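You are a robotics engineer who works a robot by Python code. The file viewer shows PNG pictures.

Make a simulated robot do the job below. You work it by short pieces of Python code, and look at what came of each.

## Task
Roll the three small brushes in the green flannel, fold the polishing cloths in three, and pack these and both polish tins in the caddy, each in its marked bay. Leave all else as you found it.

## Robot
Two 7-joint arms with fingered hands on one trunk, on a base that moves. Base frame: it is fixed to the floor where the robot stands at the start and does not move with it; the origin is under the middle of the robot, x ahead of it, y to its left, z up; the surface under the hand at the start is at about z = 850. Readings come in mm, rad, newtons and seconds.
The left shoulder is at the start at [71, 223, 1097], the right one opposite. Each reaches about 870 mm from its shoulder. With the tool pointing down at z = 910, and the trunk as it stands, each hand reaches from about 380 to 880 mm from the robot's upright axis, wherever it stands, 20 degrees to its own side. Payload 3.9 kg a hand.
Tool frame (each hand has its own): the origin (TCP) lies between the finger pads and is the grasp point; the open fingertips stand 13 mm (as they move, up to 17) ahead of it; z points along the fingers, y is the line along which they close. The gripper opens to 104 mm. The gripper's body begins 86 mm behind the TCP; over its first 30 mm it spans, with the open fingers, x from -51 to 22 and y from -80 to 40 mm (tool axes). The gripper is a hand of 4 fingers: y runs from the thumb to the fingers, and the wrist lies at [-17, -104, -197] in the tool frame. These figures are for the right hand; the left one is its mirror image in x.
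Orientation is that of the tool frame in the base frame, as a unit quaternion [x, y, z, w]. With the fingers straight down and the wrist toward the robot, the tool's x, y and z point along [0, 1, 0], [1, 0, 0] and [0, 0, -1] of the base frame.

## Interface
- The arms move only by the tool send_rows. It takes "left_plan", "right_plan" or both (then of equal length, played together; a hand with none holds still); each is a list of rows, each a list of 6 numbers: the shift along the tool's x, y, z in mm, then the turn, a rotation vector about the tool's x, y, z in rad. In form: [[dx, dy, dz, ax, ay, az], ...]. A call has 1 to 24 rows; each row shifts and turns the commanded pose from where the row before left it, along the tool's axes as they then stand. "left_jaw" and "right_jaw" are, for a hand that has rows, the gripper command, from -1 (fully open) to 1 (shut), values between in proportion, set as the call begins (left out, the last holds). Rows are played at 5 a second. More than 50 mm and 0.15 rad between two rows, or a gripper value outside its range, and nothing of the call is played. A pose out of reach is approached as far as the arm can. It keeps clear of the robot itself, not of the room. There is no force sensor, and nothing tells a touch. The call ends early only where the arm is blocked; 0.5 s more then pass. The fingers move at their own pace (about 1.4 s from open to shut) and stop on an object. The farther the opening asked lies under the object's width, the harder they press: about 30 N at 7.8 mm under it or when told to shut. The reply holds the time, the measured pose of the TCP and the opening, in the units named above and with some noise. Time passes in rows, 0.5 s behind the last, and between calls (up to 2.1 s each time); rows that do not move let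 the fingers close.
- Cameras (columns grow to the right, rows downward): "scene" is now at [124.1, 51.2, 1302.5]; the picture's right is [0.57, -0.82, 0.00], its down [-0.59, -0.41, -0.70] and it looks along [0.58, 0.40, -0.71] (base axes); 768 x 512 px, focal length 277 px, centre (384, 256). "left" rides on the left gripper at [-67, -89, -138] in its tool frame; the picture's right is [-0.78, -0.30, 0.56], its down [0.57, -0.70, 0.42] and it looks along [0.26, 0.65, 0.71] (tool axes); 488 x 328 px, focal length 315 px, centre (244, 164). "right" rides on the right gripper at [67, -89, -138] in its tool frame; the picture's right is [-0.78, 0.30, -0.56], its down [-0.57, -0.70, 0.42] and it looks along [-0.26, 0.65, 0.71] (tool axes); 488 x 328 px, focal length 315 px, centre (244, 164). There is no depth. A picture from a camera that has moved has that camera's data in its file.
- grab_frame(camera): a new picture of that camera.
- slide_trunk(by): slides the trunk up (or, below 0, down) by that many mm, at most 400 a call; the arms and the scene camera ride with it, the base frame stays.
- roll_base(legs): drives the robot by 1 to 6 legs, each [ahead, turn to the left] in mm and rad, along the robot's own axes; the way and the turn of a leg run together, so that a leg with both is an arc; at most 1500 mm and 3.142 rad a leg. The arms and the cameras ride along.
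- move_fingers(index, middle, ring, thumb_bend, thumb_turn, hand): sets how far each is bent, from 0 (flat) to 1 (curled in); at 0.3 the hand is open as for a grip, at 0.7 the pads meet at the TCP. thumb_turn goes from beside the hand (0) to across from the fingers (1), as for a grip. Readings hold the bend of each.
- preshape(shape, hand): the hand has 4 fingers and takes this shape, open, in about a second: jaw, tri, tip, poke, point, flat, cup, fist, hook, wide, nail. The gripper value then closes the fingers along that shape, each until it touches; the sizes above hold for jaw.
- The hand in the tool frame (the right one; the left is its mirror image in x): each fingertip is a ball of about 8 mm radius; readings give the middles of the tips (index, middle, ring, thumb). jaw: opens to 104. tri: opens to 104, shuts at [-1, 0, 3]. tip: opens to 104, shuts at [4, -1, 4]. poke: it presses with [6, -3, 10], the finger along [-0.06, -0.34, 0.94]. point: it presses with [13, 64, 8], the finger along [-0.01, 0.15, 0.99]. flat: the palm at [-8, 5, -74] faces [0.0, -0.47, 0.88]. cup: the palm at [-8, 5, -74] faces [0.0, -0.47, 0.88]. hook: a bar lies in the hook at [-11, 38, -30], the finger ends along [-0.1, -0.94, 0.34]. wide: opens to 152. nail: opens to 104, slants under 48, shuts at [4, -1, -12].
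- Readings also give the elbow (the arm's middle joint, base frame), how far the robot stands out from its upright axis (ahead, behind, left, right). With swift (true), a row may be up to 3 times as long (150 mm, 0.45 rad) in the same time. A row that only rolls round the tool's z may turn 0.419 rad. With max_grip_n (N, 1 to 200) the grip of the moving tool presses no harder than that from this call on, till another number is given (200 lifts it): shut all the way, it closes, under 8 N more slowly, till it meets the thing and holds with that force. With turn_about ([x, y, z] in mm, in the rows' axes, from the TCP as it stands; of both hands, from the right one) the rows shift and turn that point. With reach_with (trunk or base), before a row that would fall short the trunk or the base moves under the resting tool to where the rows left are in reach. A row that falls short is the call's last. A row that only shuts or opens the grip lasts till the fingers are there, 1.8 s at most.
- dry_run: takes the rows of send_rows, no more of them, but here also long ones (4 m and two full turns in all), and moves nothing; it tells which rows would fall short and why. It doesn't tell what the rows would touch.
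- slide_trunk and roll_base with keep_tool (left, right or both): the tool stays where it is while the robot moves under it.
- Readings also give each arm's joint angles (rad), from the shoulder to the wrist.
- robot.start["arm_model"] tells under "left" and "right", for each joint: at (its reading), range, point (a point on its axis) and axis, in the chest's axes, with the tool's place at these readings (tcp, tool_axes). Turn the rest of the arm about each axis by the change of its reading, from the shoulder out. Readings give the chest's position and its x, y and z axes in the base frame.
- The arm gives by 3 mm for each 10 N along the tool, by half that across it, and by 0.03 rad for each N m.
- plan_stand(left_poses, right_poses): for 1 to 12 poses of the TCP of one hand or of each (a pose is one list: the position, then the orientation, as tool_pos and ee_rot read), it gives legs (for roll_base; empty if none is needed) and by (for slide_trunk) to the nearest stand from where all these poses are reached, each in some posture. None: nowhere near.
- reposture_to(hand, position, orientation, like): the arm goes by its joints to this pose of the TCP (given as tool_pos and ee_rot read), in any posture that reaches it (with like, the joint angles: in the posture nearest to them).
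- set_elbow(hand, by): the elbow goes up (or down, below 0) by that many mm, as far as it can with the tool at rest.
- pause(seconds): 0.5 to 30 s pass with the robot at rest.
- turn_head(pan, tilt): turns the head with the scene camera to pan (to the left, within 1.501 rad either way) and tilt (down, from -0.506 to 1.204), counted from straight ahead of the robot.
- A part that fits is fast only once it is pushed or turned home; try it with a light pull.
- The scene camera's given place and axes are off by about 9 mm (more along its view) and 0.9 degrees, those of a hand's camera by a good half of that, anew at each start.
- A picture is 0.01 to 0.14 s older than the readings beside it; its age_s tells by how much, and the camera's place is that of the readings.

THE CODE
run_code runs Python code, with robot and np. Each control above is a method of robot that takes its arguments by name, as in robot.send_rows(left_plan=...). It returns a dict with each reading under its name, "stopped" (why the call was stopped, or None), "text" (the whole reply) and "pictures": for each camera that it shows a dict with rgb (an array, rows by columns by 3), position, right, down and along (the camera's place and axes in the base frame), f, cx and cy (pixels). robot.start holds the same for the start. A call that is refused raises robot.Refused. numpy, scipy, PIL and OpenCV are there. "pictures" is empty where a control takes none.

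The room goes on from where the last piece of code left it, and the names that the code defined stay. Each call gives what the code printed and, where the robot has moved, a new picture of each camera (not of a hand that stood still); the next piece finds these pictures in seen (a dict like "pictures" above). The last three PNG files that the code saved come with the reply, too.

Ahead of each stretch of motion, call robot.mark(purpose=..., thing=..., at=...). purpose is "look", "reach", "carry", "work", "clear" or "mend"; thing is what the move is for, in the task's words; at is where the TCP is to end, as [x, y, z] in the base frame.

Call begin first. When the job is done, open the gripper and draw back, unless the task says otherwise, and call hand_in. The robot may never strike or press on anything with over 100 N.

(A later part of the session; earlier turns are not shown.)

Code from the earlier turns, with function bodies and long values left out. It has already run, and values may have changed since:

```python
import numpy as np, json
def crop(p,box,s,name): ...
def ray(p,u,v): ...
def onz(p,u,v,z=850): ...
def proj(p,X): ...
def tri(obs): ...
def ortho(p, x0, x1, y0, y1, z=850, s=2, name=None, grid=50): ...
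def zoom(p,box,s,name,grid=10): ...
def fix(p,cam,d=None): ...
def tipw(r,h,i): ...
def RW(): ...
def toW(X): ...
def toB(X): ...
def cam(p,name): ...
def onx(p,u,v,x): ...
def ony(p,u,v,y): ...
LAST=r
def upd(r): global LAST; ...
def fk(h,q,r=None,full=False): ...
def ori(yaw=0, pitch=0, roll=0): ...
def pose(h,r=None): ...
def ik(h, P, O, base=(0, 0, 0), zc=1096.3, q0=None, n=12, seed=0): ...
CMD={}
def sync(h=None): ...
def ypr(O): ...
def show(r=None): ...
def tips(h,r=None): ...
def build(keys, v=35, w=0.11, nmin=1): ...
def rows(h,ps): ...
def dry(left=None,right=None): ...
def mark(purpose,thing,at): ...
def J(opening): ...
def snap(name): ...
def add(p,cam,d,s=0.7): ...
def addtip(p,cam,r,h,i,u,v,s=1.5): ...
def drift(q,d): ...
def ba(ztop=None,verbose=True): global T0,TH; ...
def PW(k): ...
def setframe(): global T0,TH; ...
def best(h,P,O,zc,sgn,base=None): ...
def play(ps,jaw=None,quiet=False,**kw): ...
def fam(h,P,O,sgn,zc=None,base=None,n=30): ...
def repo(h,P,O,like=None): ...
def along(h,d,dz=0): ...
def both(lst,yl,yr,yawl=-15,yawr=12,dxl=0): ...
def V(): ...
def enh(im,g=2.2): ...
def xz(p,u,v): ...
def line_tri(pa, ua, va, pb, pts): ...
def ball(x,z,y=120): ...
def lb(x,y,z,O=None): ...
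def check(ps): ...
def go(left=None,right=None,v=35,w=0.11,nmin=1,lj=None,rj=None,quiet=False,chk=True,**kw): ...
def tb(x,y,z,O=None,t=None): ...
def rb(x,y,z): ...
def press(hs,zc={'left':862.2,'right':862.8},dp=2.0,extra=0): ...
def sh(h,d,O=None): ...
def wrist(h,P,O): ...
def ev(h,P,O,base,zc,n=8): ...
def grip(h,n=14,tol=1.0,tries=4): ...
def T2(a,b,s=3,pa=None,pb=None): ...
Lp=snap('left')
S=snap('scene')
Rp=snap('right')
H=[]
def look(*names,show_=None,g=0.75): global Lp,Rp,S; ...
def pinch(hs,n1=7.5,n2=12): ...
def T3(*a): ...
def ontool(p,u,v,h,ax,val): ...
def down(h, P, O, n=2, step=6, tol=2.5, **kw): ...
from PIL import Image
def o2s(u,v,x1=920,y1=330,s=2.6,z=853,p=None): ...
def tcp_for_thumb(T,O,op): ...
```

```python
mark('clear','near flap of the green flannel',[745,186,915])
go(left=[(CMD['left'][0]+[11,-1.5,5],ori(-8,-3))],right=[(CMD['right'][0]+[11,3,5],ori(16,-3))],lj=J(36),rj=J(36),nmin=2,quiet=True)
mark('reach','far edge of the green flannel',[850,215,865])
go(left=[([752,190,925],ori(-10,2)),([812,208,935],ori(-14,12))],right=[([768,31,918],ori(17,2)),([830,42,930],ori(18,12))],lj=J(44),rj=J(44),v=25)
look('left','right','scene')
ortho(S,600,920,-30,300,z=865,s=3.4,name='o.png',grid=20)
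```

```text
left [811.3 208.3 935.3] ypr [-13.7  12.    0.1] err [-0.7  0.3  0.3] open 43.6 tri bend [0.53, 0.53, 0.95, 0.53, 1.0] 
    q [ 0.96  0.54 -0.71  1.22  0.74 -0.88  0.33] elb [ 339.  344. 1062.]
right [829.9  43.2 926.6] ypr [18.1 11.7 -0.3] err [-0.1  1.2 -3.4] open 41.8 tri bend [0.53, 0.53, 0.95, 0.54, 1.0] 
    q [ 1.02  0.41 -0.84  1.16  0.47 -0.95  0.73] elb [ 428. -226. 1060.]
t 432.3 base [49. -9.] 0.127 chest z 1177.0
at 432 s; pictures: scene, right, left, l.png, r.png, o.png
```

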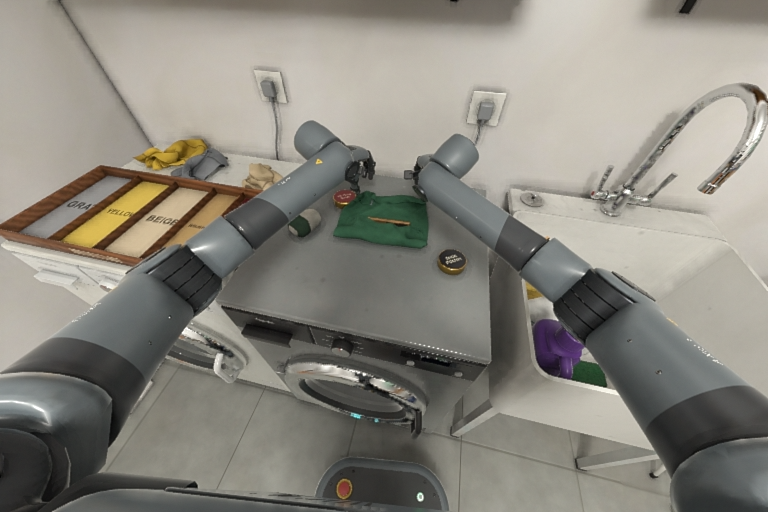

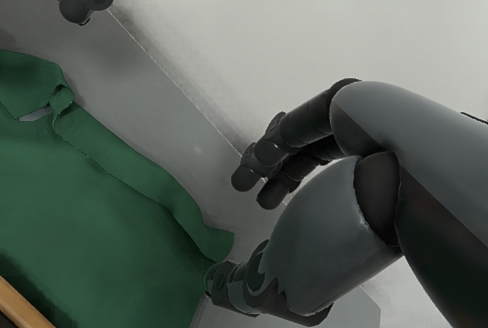

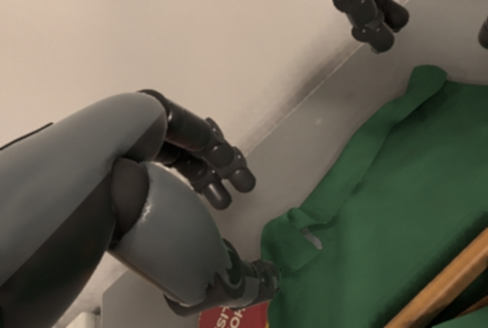

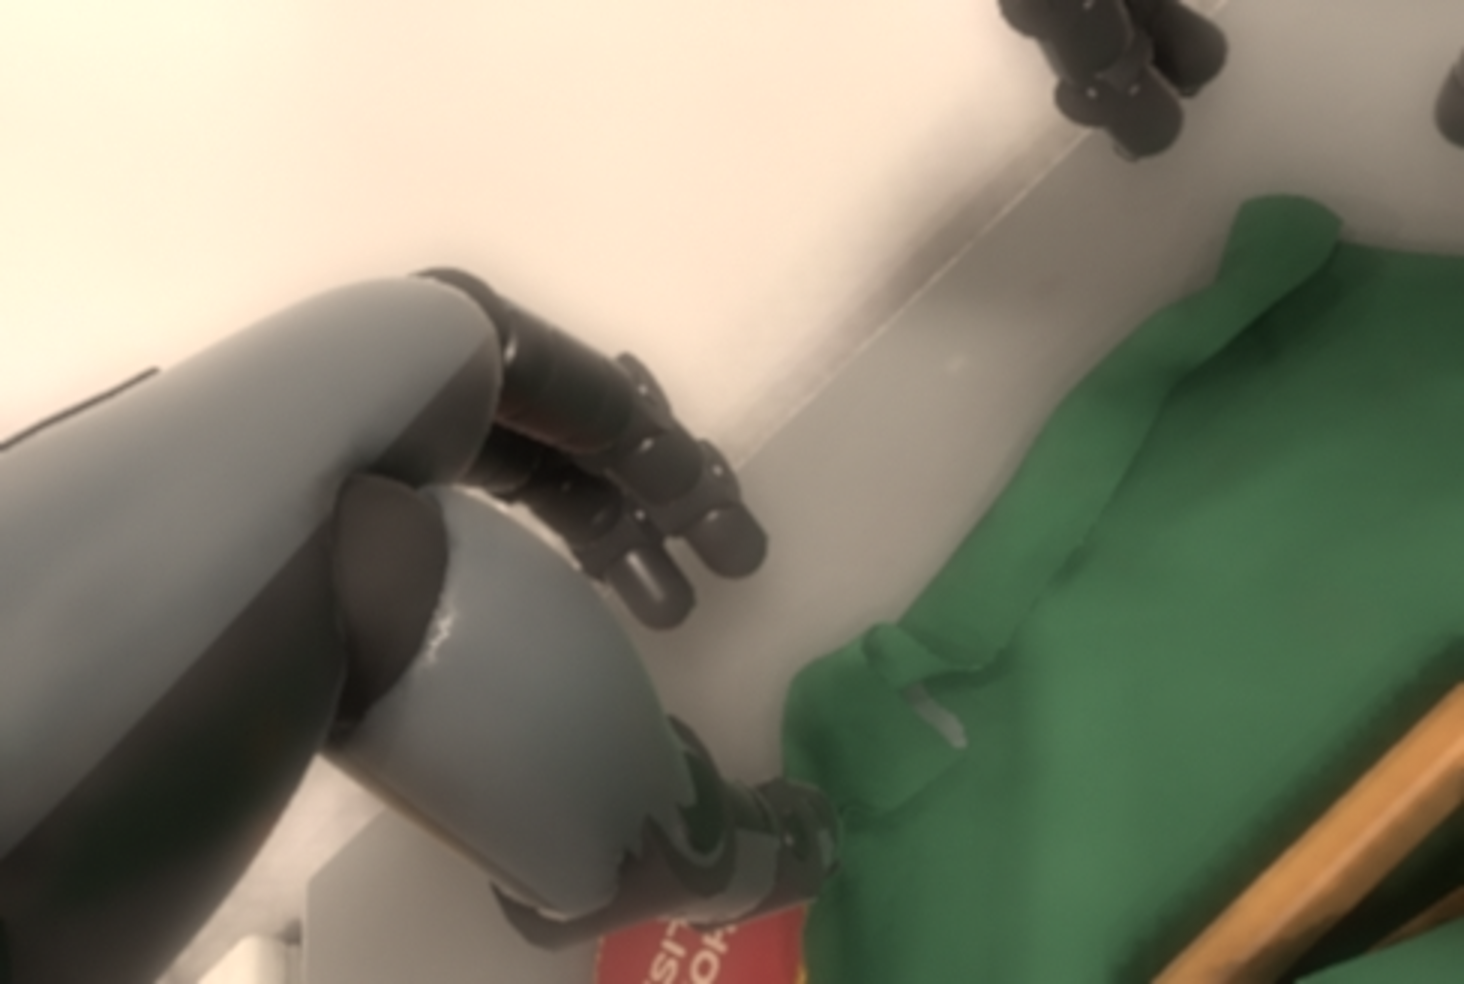

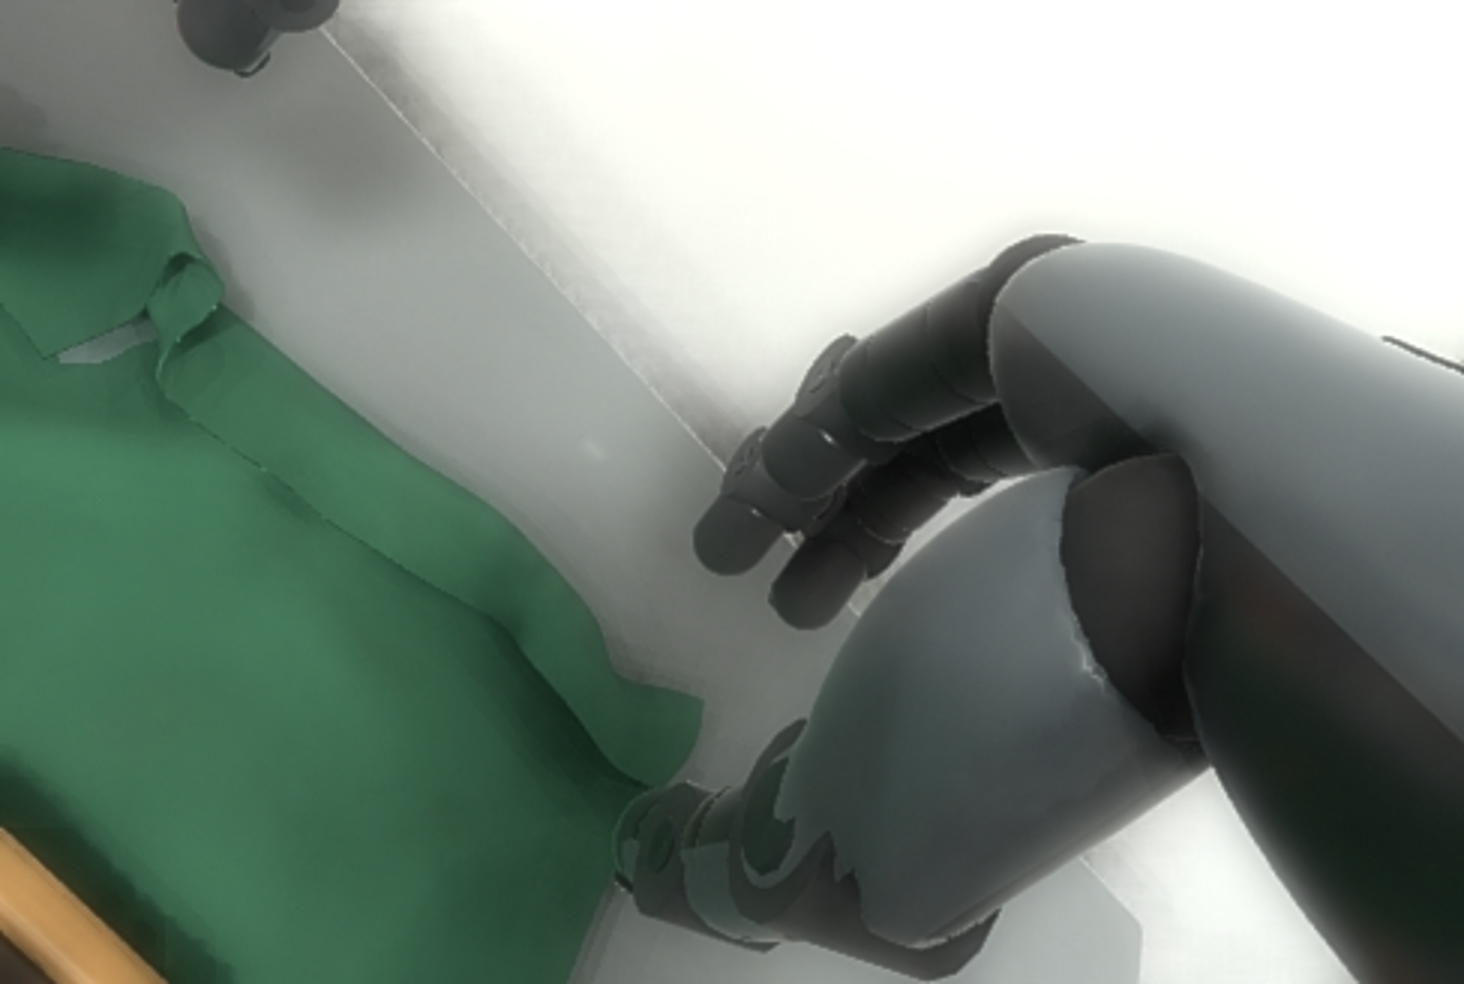

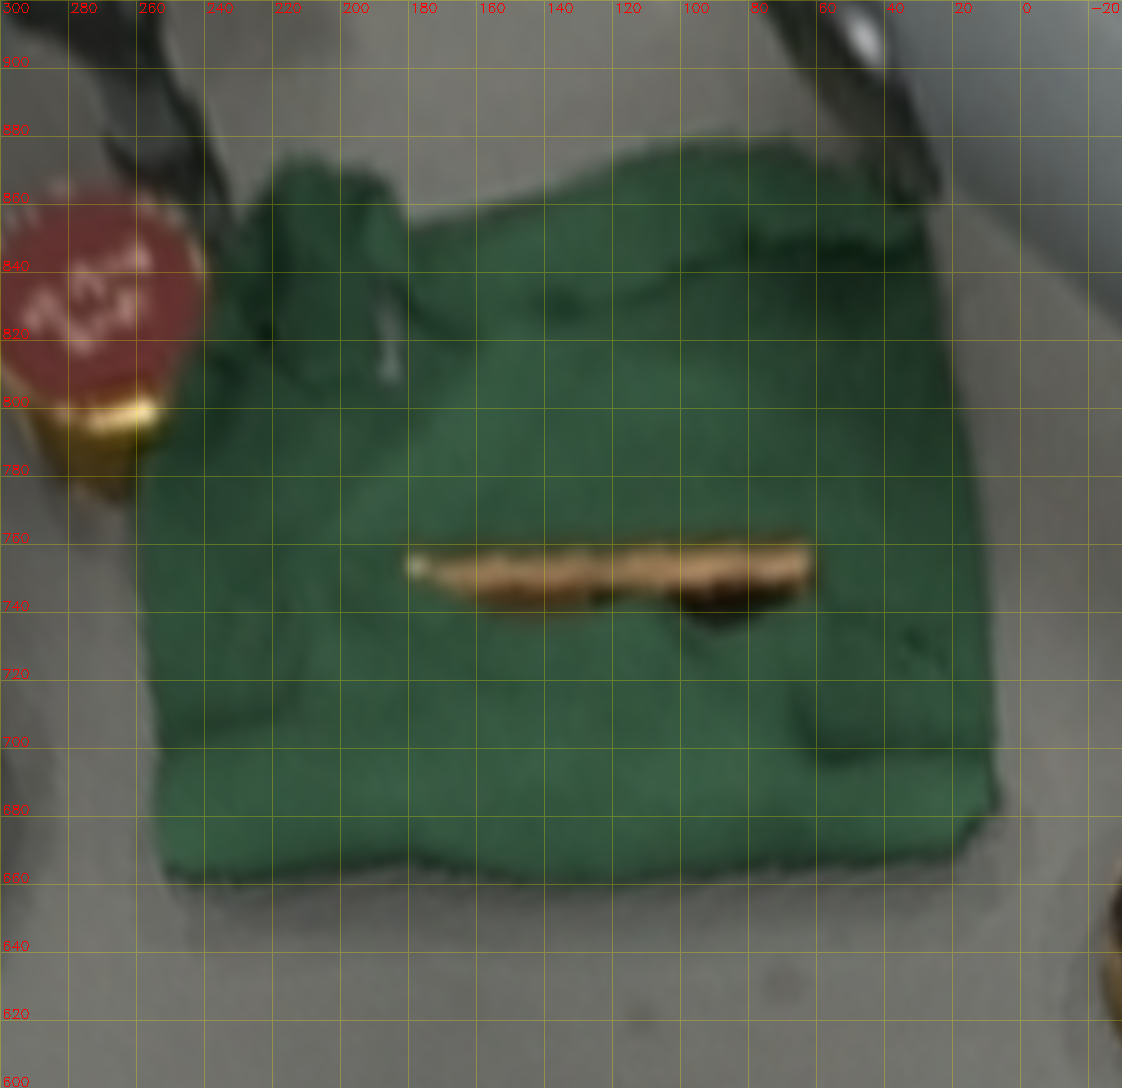

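```python
print('B tip',); T2((702,703),(1243,203))
print('B near corner'); T2((655,785),(1340,228))
print('hem kink'); T2((495,618),(1175,385))
print('hem left start'); T2((160,385),(992,665))
print('A corner'); T2((45,358),(958,758))
print('loop top'); T2((185,255),(868,640))
print('loop right'); T2((220,285),(885,624))
hemR=[(160,385),(200,420),(265,470),(330,520),(420,580),(495,618),(550,690),(600,750),(655,785),(690,745),(702,703)]
for (u,v) in ((1040,590),(1090,530),(1140,450),(1175,385),(1230,345),(1290,290),(1330,255)):
    print((u,v),line_tri(Lp,u/3,v/3,Rp,[(a/3,b/3) for a,b in hemR]))
zoom(Lp,(240,190,350,310),9,'z.png',grid=10)
zoom(Rp,(0,35,110,155),9,'z2.png',grid=10)
zoom(Rp,(140,170,250,290),9,'z3.png',grid=10)
```

```text
B tip
[877.3  34.3 871.6] [[0.3, -0.4], [0.4, 0.3]]
B near corner
[852.3  30.4 866.1] [[0.1, -0.1], [0.1, 0.1]]
hem kink
[854.3  85.7 863.1] [[0.1, -0.2], [0.2, 0.1]]
hem left start
[829.6 171.2 863.7] [[-1.2, 1.0], [-1.0, -0.9]]
A corner
[823.7 193.4 851.4] [[0.6, -0.5], [0.5, 0.4]]
loop top
[844.9 189.  882.1] [[0.1, -0.1], [0.1, 0.1]]
loop right
[851.5 183.7 875.7] [[-0.3, 0.2], [-0.2, -0.2]]
(1040, 590) (array([870.2, 144.8, 820.4]), np.float64(0.0))
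(1090, 530) (array([844.1, 128.4, 856.6]), np.float64(0.0))
(1140, 450) (array([954.2,  63.9, 739. ]), np.float64(0.0))
(1175, 385) (array([1126.6,  -45.2,  563.5]), np.float64(0.01))
(1230, 345) (array([854. ,  68.1, 860.5]), np.float64(0.01))
(1290, 290) (array([780.8,  98.7, 942.3]), np.float64(0.0))
(1330, 255) (array([759.9, 107.1, 965.4]), np.float64(0.01))
at 432 s; pictures: z.png, z2.png, z3.png
```

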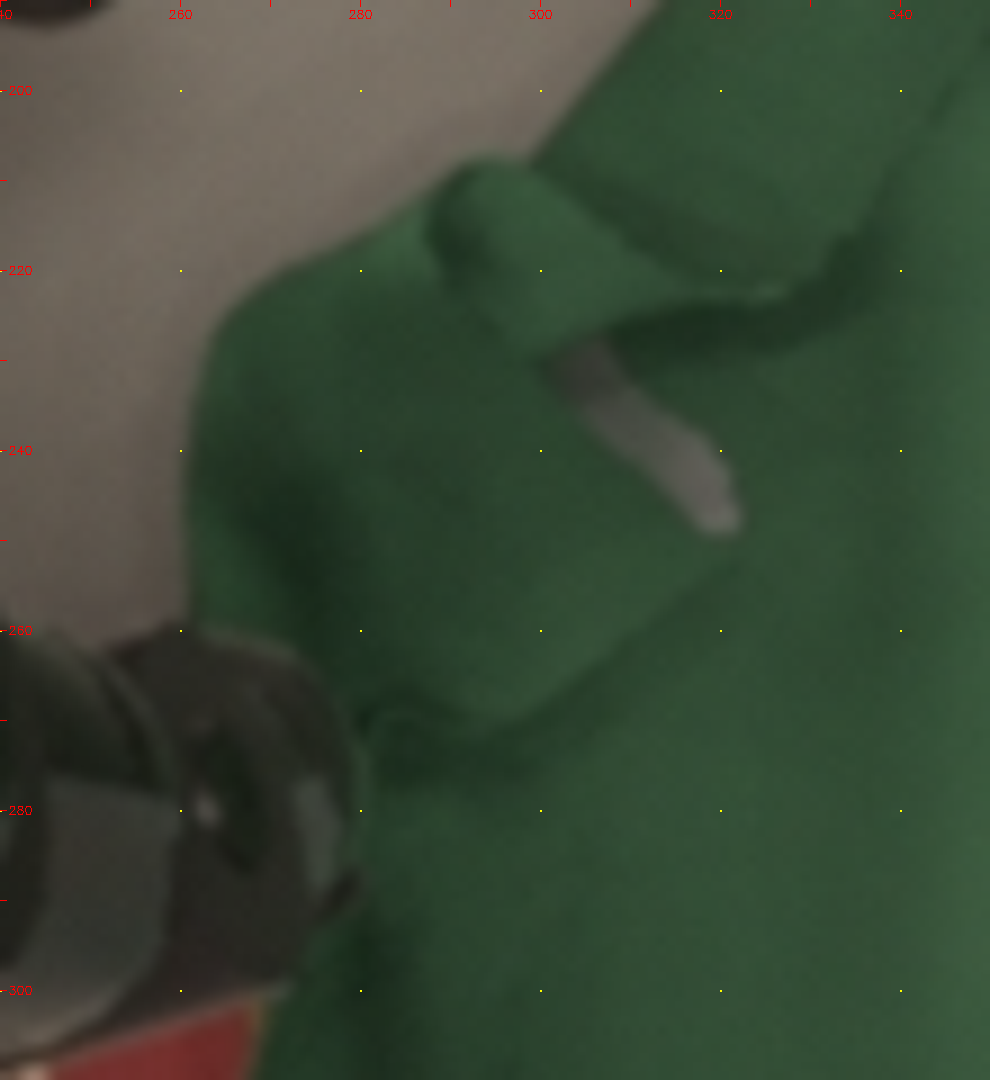

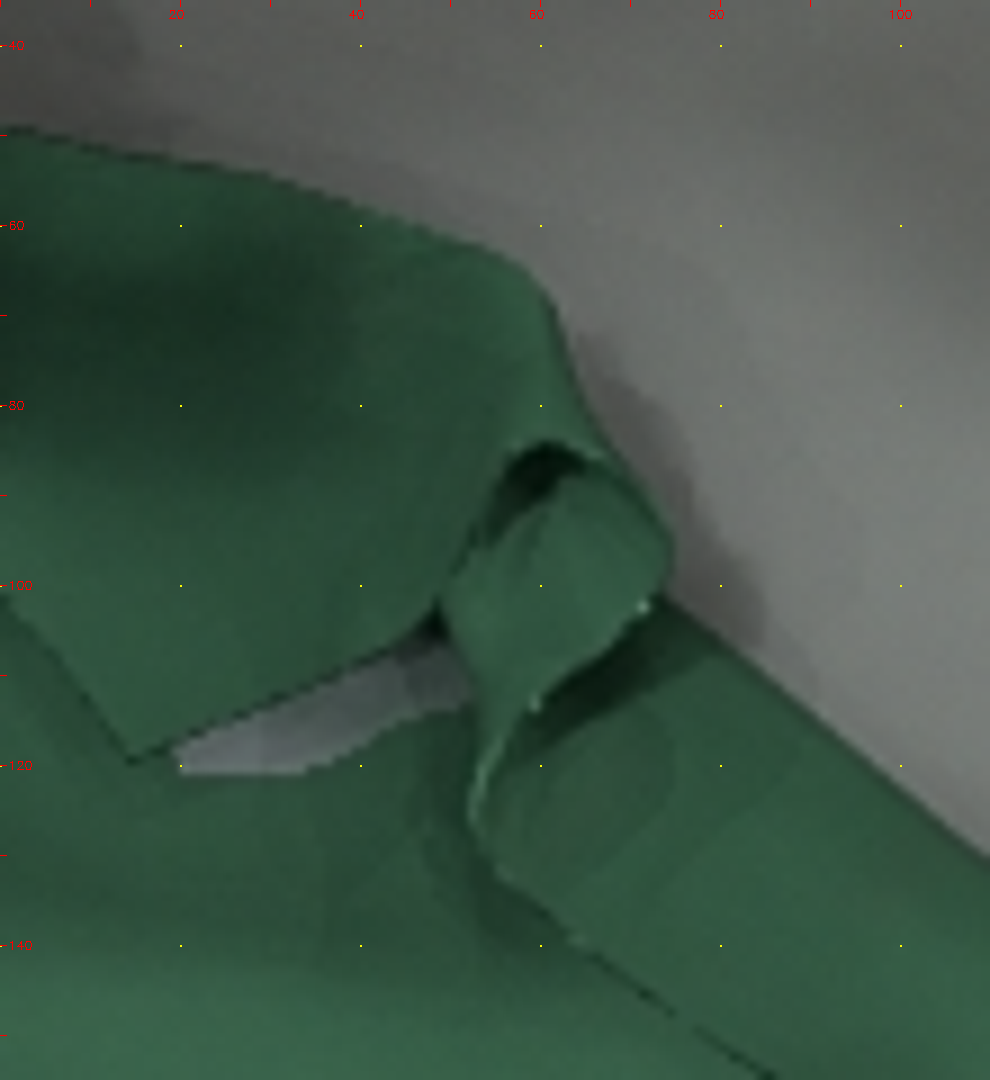

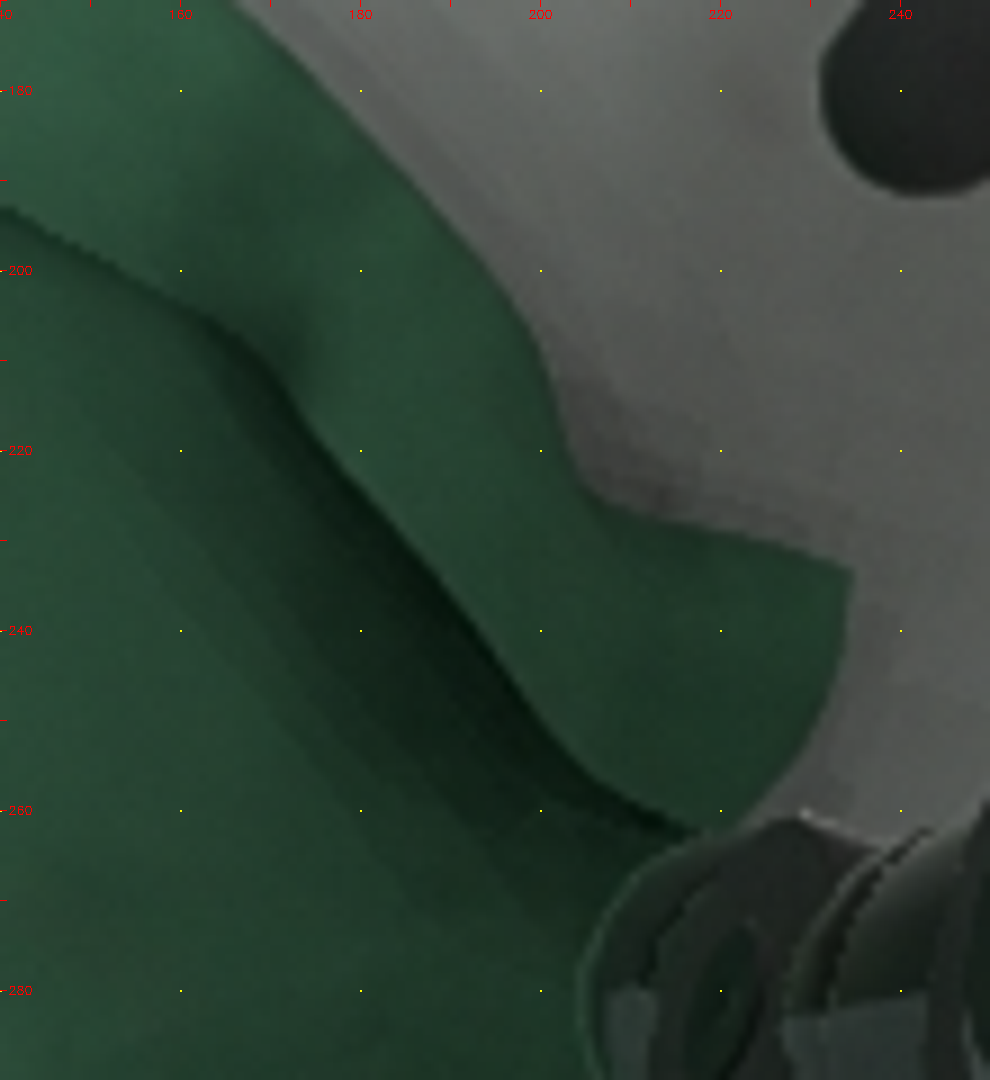

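```python
print('notch'); T2((612,672),(1215,280))
print('left shoulder'); T2((172,192),(795,675))
T2((150,182),(790,700))
def drawpts(p,pts,box,s,name):
    im=enh(p['rgb'],0.7); im=Image.fromarray(im) if isinstance(im,np.ndarray) else im
    im=im.crop(box).resize(((box[2]-box[0])*s,(box[3]-box[1])*s),Image.LANCZOS)
    from PIL import ImageDraw
    D=ImageDraw.Draw(im)
    for lab,X in pts:
        u,v=proj(p,np.array(X,float)); u=(u-box[0])*s; v=(v-box[1])*s
        D.ellipse([u-4,v-4,u+4,v+4],outline=(255,0,0)); D.text((u+6,v-6),lab,fill=(255,255,0))
    im.save(name)
print([ (i,h[0] if isinstance(h,tuple) else type(h)) for i,h in enumerate(H[-3:])])
# side view of the right end from the earlier right picture
cands=[(i,np.round(h['position'] if isinstance(h,dict) and 'position' in h else 0)) for i,h in enumerate(H)][-30:] if isinstance(H,list) else None
print(type(H), type(H[-1]), H[-1].keys() if isinstance(H[-1],dict) else len(H[-1]))
```

```text
notch
[866.6  56.5 867.6] [[0.8, -1.0], [1.0, 0.6]]
left shoulder
[860.9 211.2 875.2] [[-0.2, 0.2], [-0.2, -0.2]]
[859.9 217.2 871.9] [[-1.2, 1.0], [-1.0, -0.9]]
[(0, <class 'dict'>), (1, <class 'dict'>), (2, <class 'dict'>)]
<class 'list'> <class 'dict'> dict_keys(['position', 'right', 'down', 'along', 'f', 'cx', 'cy', 'age_s', 'rgb', 'raw', 'cam'])
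at 432 s; pictures: none, as the robot has not moved
```

```python
for i in range(len(H)-45,len(H)):
    h=H[i]
    if h['cam']=='right' and h['position'][1]<-60 and h['position'][0]>480: idx=i; print(i,h['position'].round())
h=H[idx]
zoom(h,(170,0,270,90),11,'z.png',grid=10)
```

```text
128 [ 513. -112. 1121.]
130 [ 514. -113. 1121.]
at 432 s; pictures: z.png
```

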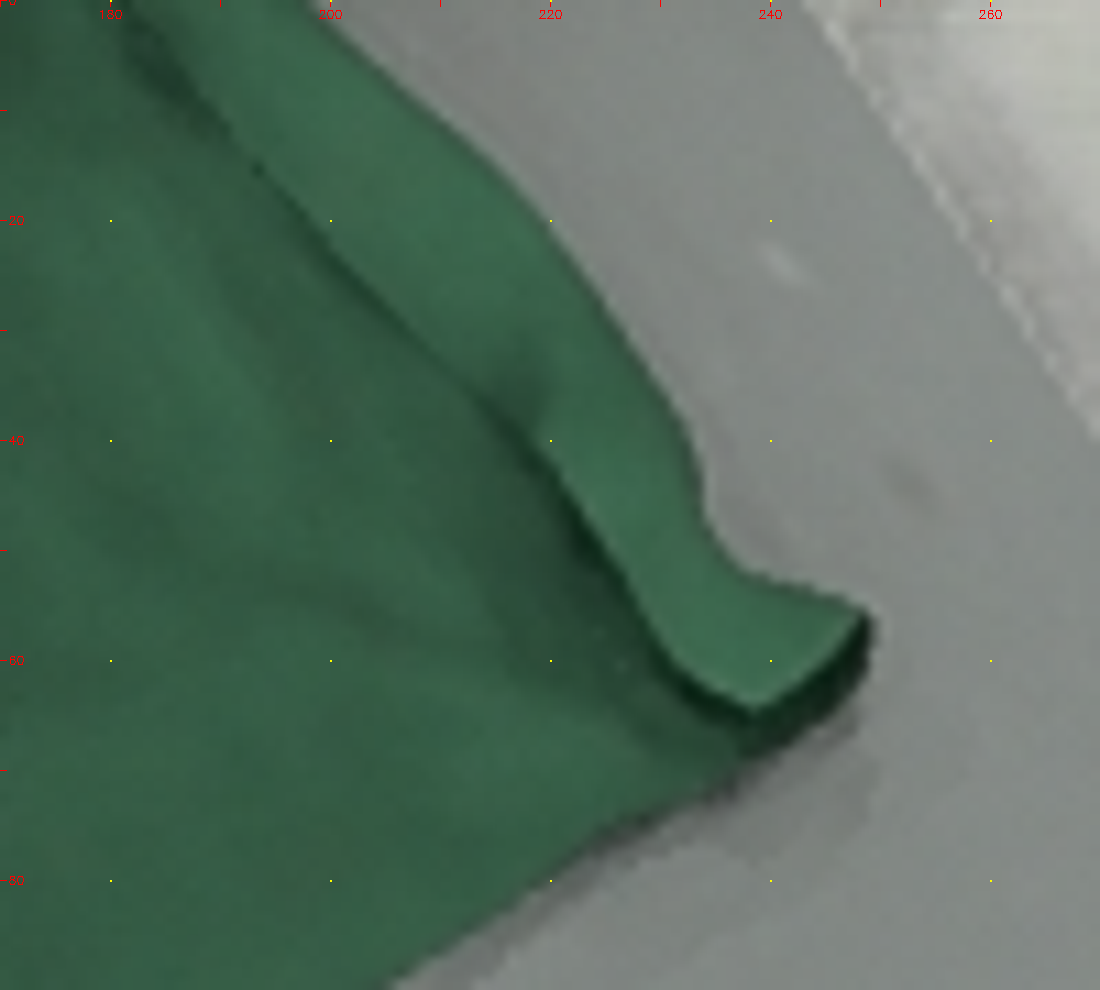

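```python
for p in (0,4,8):
    print('pitch',p)
    r=dry(left=[([846,208,872],ori(-14,p))],right=[([864,50,866],ori(14,p))])
    print(r if not isinstance(r,dict) else r.get('text'))
```

```text
pitch 0
left hand would fall short: row 1 (row 1: the arm is stretched; short by 8.0 mm and 0.017 rad; the last pose is in reach with the trunk moved by -50.0 mm; with reach_with the robot looks for a place from which the rows are in reach)
right hand would fall short: row 1 (row 1: the arm is stretched; short by 11.0 mm and 0.035 rad; the last pose is in reach with the trunk moved by -50.0 mm; with reach_with the robot looks for a place from which the rows are in reach)
None
pitch 4
every row is in reach
None
pitch 8
every row is in reach
None
at 432 s; pictures: scene
```

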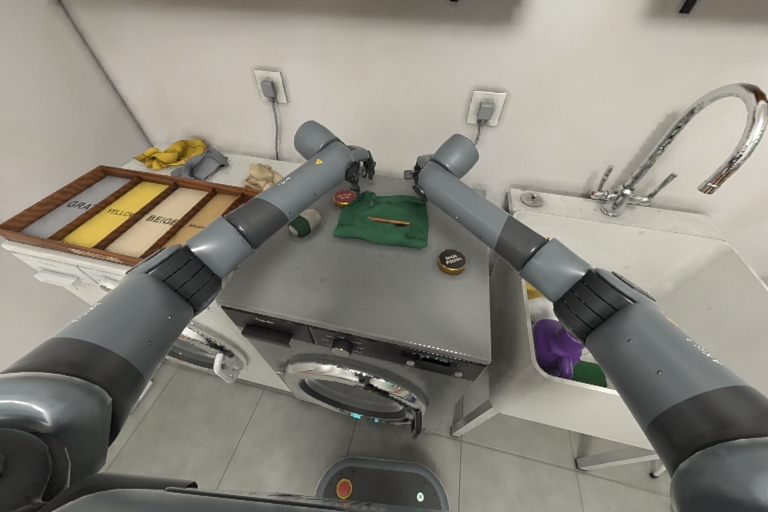

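```python
OL=ori(-14,6); OR=ori(16,6)
PL=np.array([848.5,207,871.0]); PR=np.array([863,44,870.5])
go(left=[(PL+[-5,1,38],ori(-14,8)),(PL+[0,0,9],OL)],right=[(PR+[-5,0,34],ori(17,8)),(PR+[0,0,9],OR)],v=16)
eL=pose('left')[0]-CMD['left'][0]; eR=pose('right')[0]-CMD['right'][0]
go(left=[(np.array([848.5,207,871.0])-eL,OL)],right=[(np.array([863,45,868.0])-eR,OR)],v=5)
print(tips('left').round(1)); print(tips('right').round(1))
look('left','right')
```

```text
left [848.1 207.1 880.4] ypr [-14.1   5.8   0.1] err [-0.4  0.1  0.4] open 43.6 tri bend [0.53, 0.53, 0.95, 0.53, 1.0] 
    q [ 1.18  0.3  -0.78  0.61  0.94 -0.77  0.05] elb [ 382.  265. 1098.]
right [863.9  46.3 876.6] ypr [16.2  5.9 -0.4] err [ 0.9  2.3 -2.9] open 41.8 tri bend [0.53, 0.53, 0.95, 0.54, 1.0] 
    q [ 1.19  0.2  -0.89  0.61  0.64 -0.8   0.57] elb [ 433. -149. 1091.]
t 434.0 base [49. -9.] 0.127 chest z 1177.0
left [847.4 208.1 870.6] ypr [-14.1   5.7  -0. ] err [-1.6  1.3  0. ] open 43.6 tri bend [0.53, 0.53, 0.95, 0.53, 1.0] 
    q [ 1.19  0.28 -0.78  0.56  0.96 -0.74  0.02] elb [ 387.  259. 1098.]
right [862.5  44.3 868.3] ypr [16.2  5.9 -0.4] err [ 0.4  1.6 -2.6] open 41.8 tri bend [0.53, 0.53, 0.95, 0.54, 1.0] 
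    q [ 1.18  0.19 -0.89  0.61  0.64 -0.78  0.57] elb [ 431. -157. 1085.]
t 435.1 base [49. -9.] 0.127 chest z 1177.0
[[873.6 190.9 870. ]
 [879.4 211.2 869.2]
 [842.4 240.2 924.3]
 [817.3 215.4 864.2]]
[[890.1  61.6 867. ]
 [895.5  42.  867.8]
 [858.4  12.1 921.4]
 [833.9  36.4 863.1]]
at 435 s; pictures: scene, right, left, l.png, r.png
```

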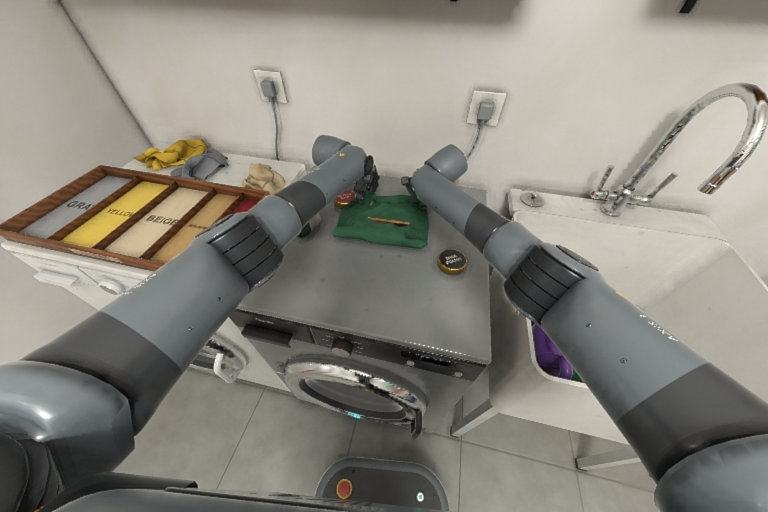

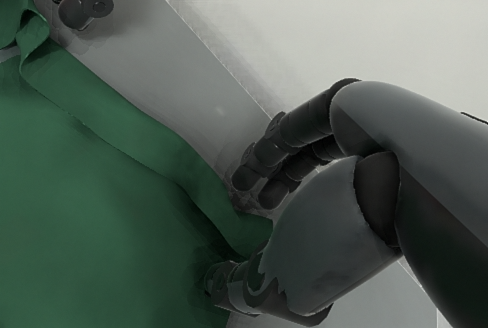

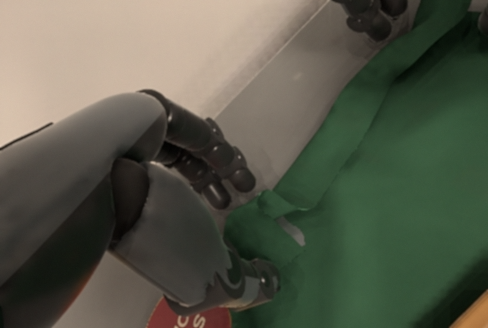

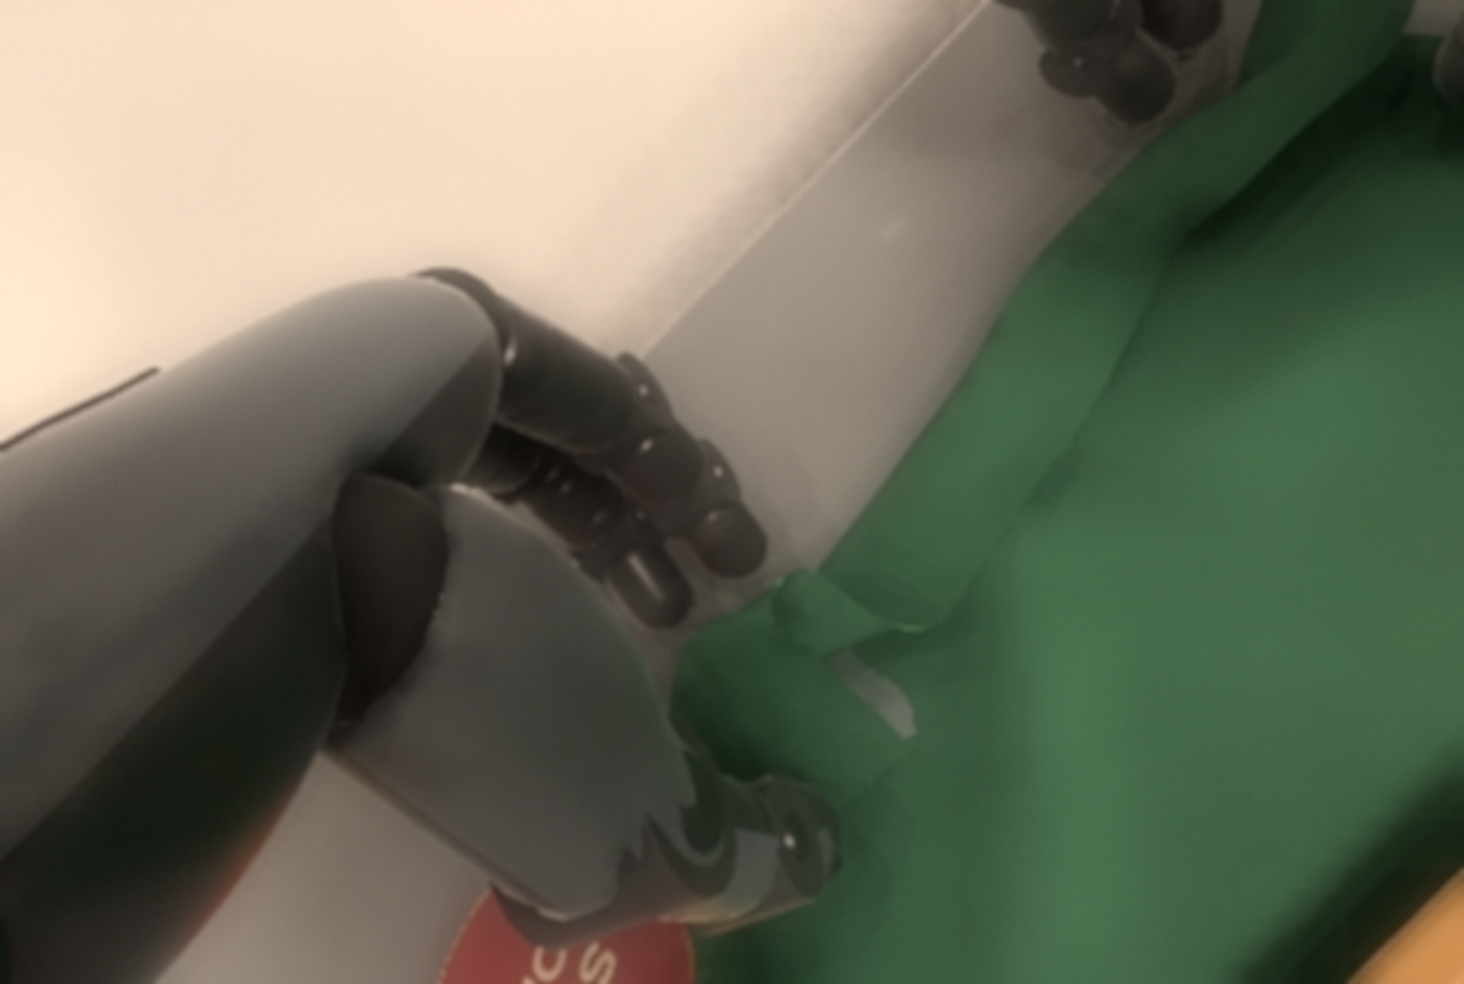

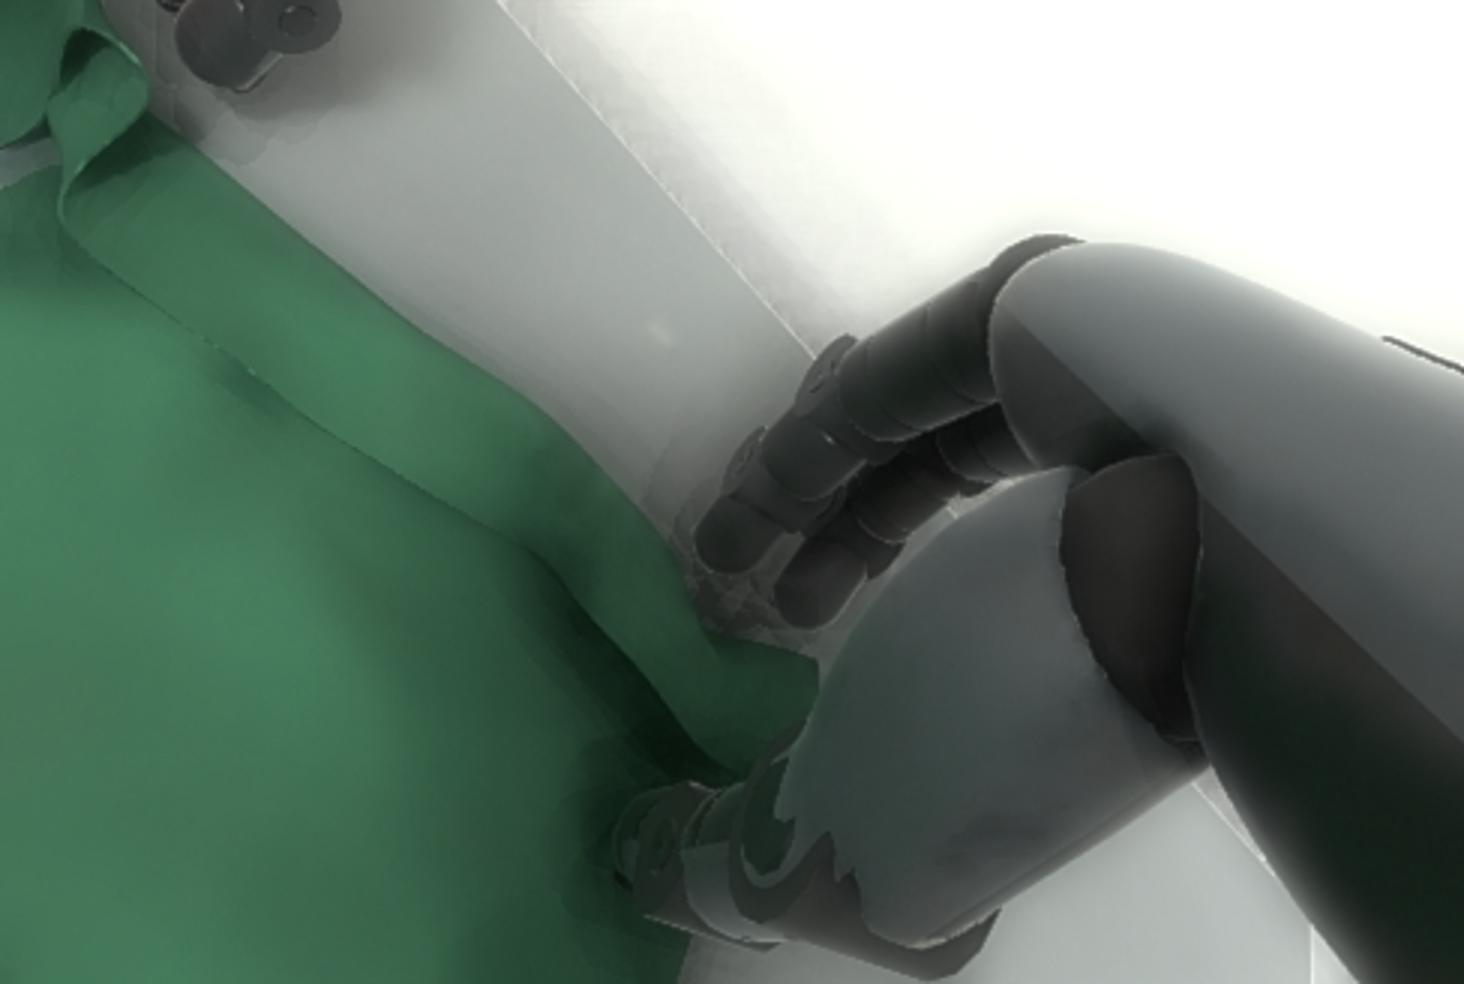

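```python
go(left=[(CMD['left'][0]+[0,0,-1],OL)],right=[(CMD['right'][0]+[0,0,-2],OR)],lj=1,rj=1,max_grip_n=7.5,nmin=7,quiet=True)
print(LAST['left_opening'],LAST['right_opening'])
go(left=[CMD['left']],right=[CMD['right']],lj=1,rj=1,max_grip_n=12,quiet=True)
print(LAST['left_opening'],LAST['right_opening'])
mark('work','far part of the green flannel, rolled over the brushes',[645,210,890])
go(left=[([838,208,900],OL)],right=[([852,43,904],OR)],v=10)
look('left','right')
```

```text
0.0 0.2
0.0 0.2
left [838.3 209.5 898.6] ypr [-14.1   5.8  -0. ] err [ 0.3  1.5 -1.4] open 0.0 tri bend [0.68, 0.71, 1.0, 0.7, 1.0] 
    q [ 1.12  0.38 -0.75  0.81  0.88 -0.85  0.14] elb [ 373.  289. 1086.]
right [852.2  44.4 901.9] ypr [16.2  5.9 -0.4] err [ 0.2  1.4 -2.1] open 0.2 tri bend [0.69, 0.71, 1.0, 0.7, 1.0] 
    q [ 1.14  0.28 -0.85  0.82  0.59 -0.91  0.62] elb [ 437. -183. 1083.]
t 440.0 base [49. -9.] 0.127 chest z 1177.0
at 440 s; pictures: scene, right, left, l.png, r.png
```

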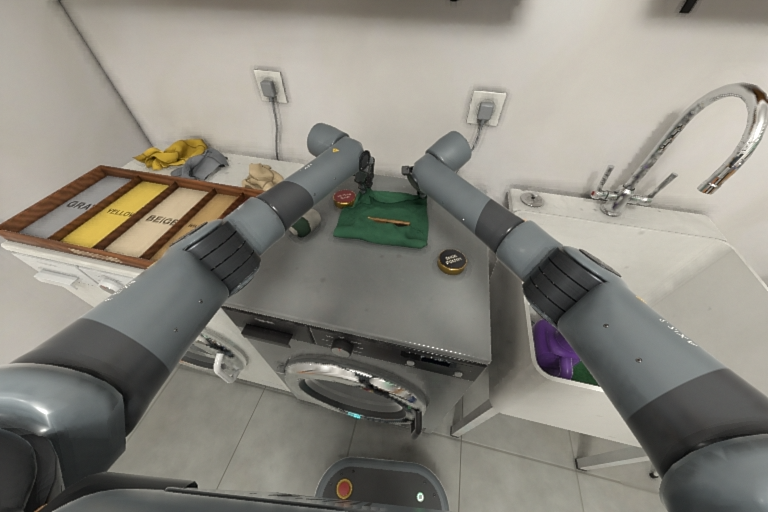

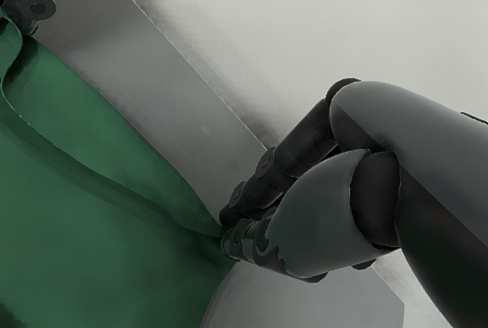

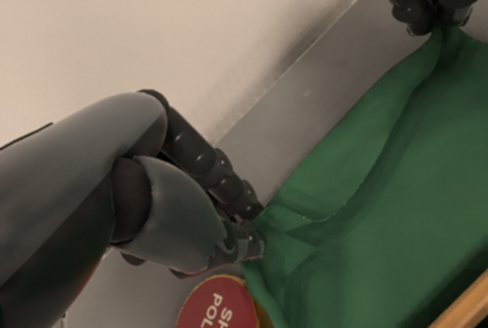

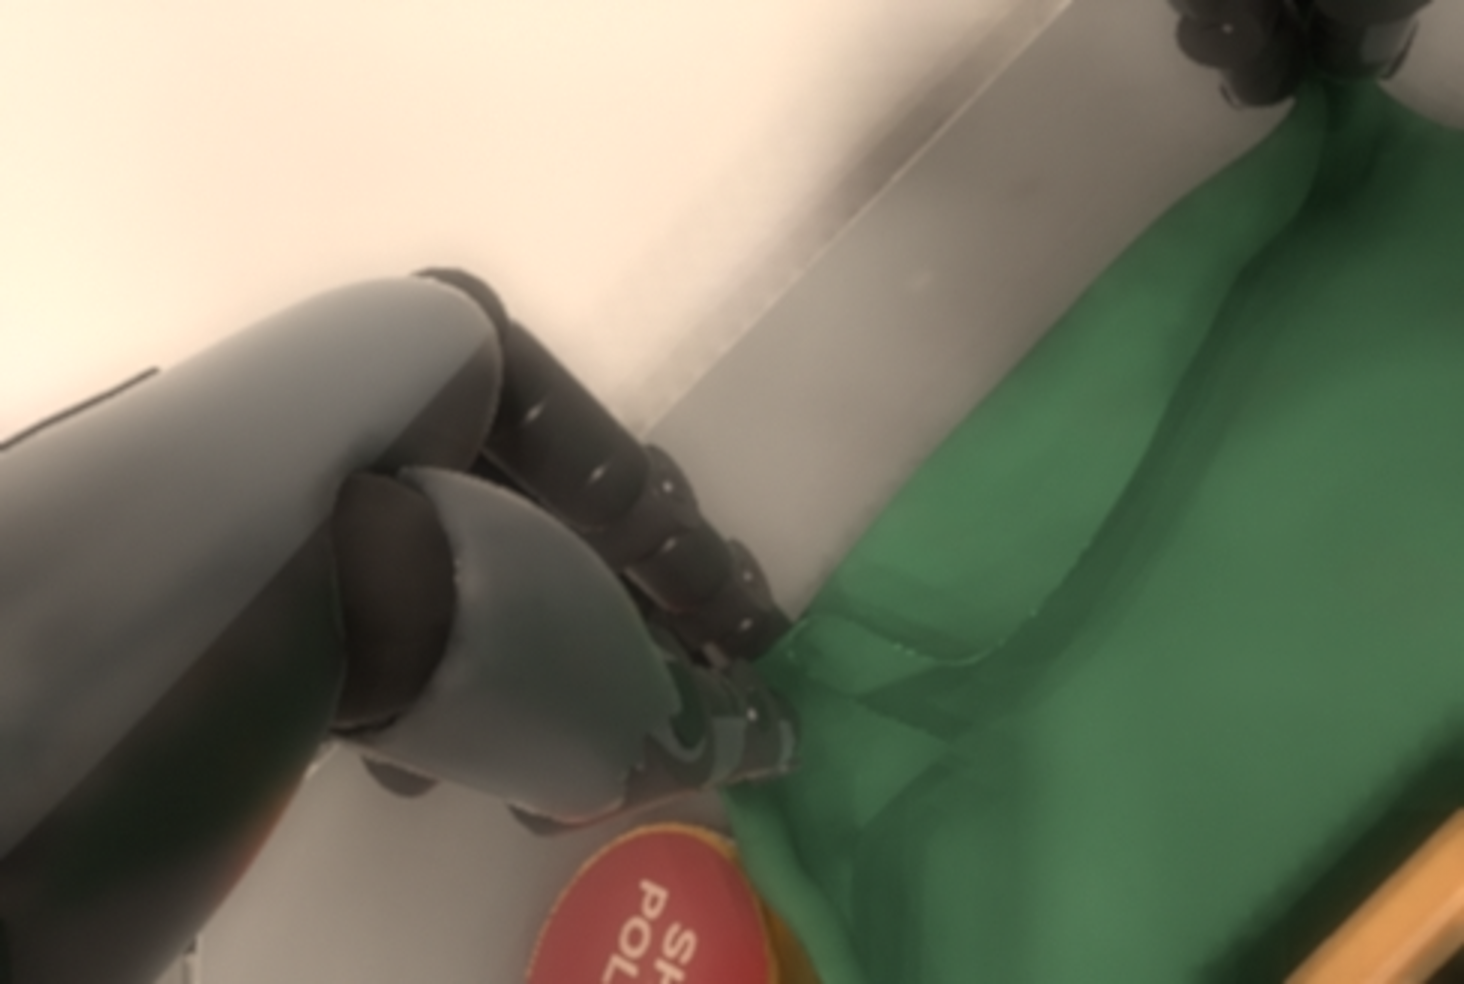

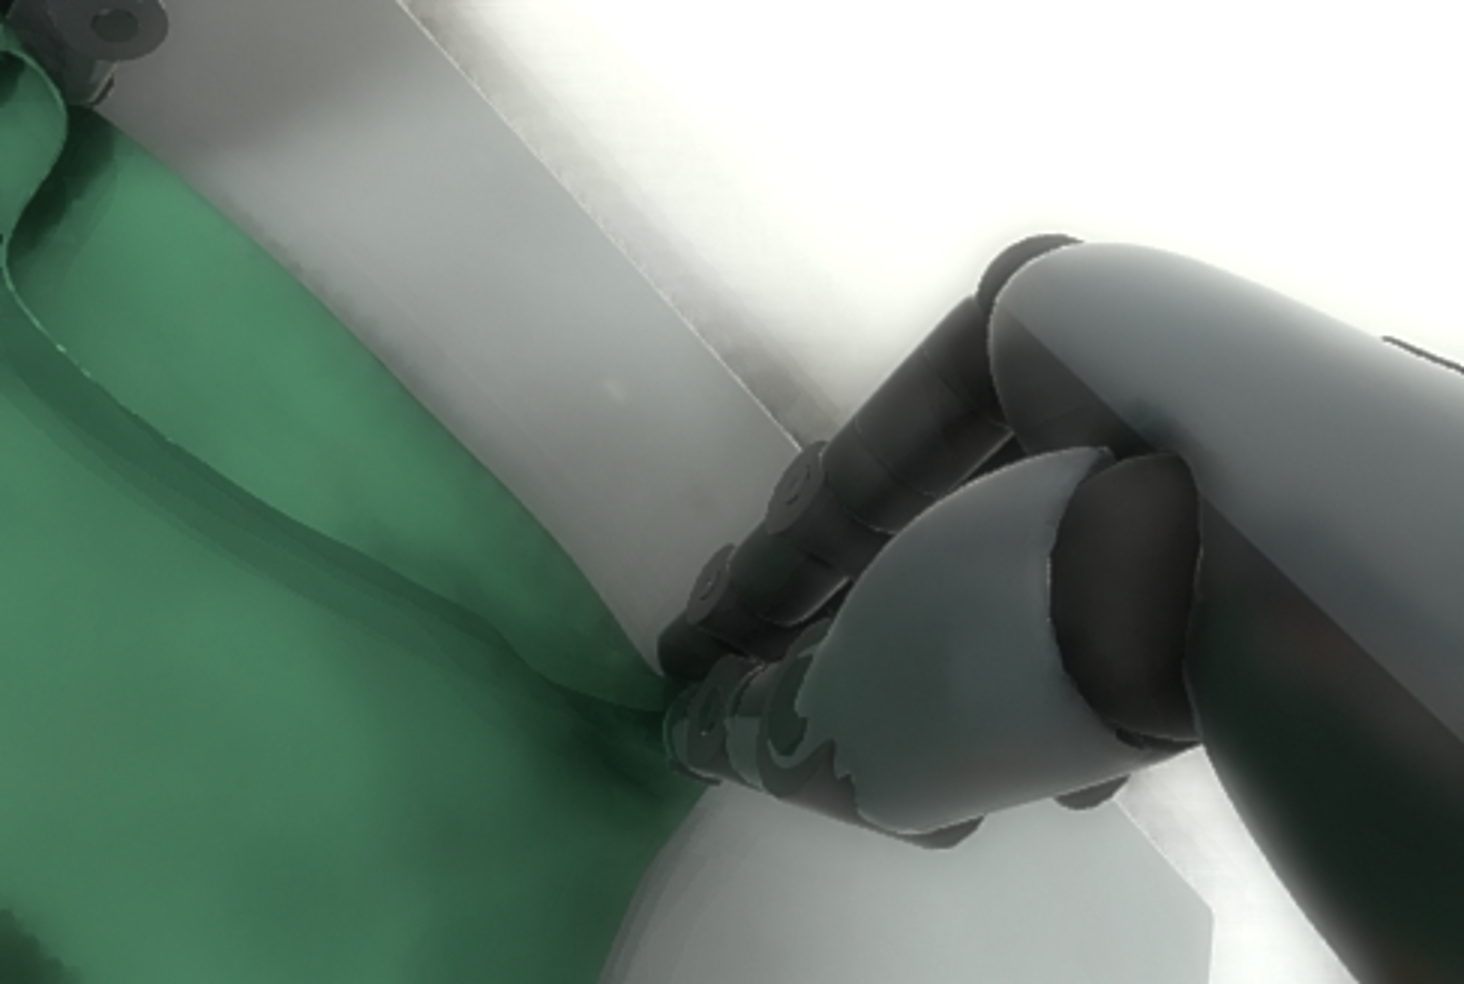

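```python
go(left=[([812,208,937],ori(-14,6)),([770,207,957],ori(-14,8)),([722,205,956],ori(-14,10))],
   right=[([822,41,945],ori(16,6)),([776,38,966],ori(16,8)),([724,35,964],ori(16,10))],v=16)
look('left','right','scene')
zoom(S,(320,170,440,270),9,'z.png')
```

```text
left [721.5 206.6 956.6] ypr [-13.8   9.9   0.1] err [-0.5  1.6  0.6] open 0.0 tri bend [0.68, 0.71, 1.0, 0.7, 1.0] 
    q [ 0.76  0.72 -0.66  1.7   0.68 -1.09  0.5 ] elb [ 287.  401. 1042.]
right [724.5  35.6 961.1] ypr [16.2  9.7 -0.2] err [ 0.5  0.6 -2.9] open 0.2 tri bend [0.69, 0.71, 1.0, 0.7, 1.0] 
    q [ 0.85  0.56 -0.81  1.71  0.4  -1.29  0.9 ] elb [ 402. -289. 1035.]
t 442.6 base [49. -9.] 0.127 chest z 1175.8
at 443 s; pictures: scene, right, left, l.png, r.png, z.png
```

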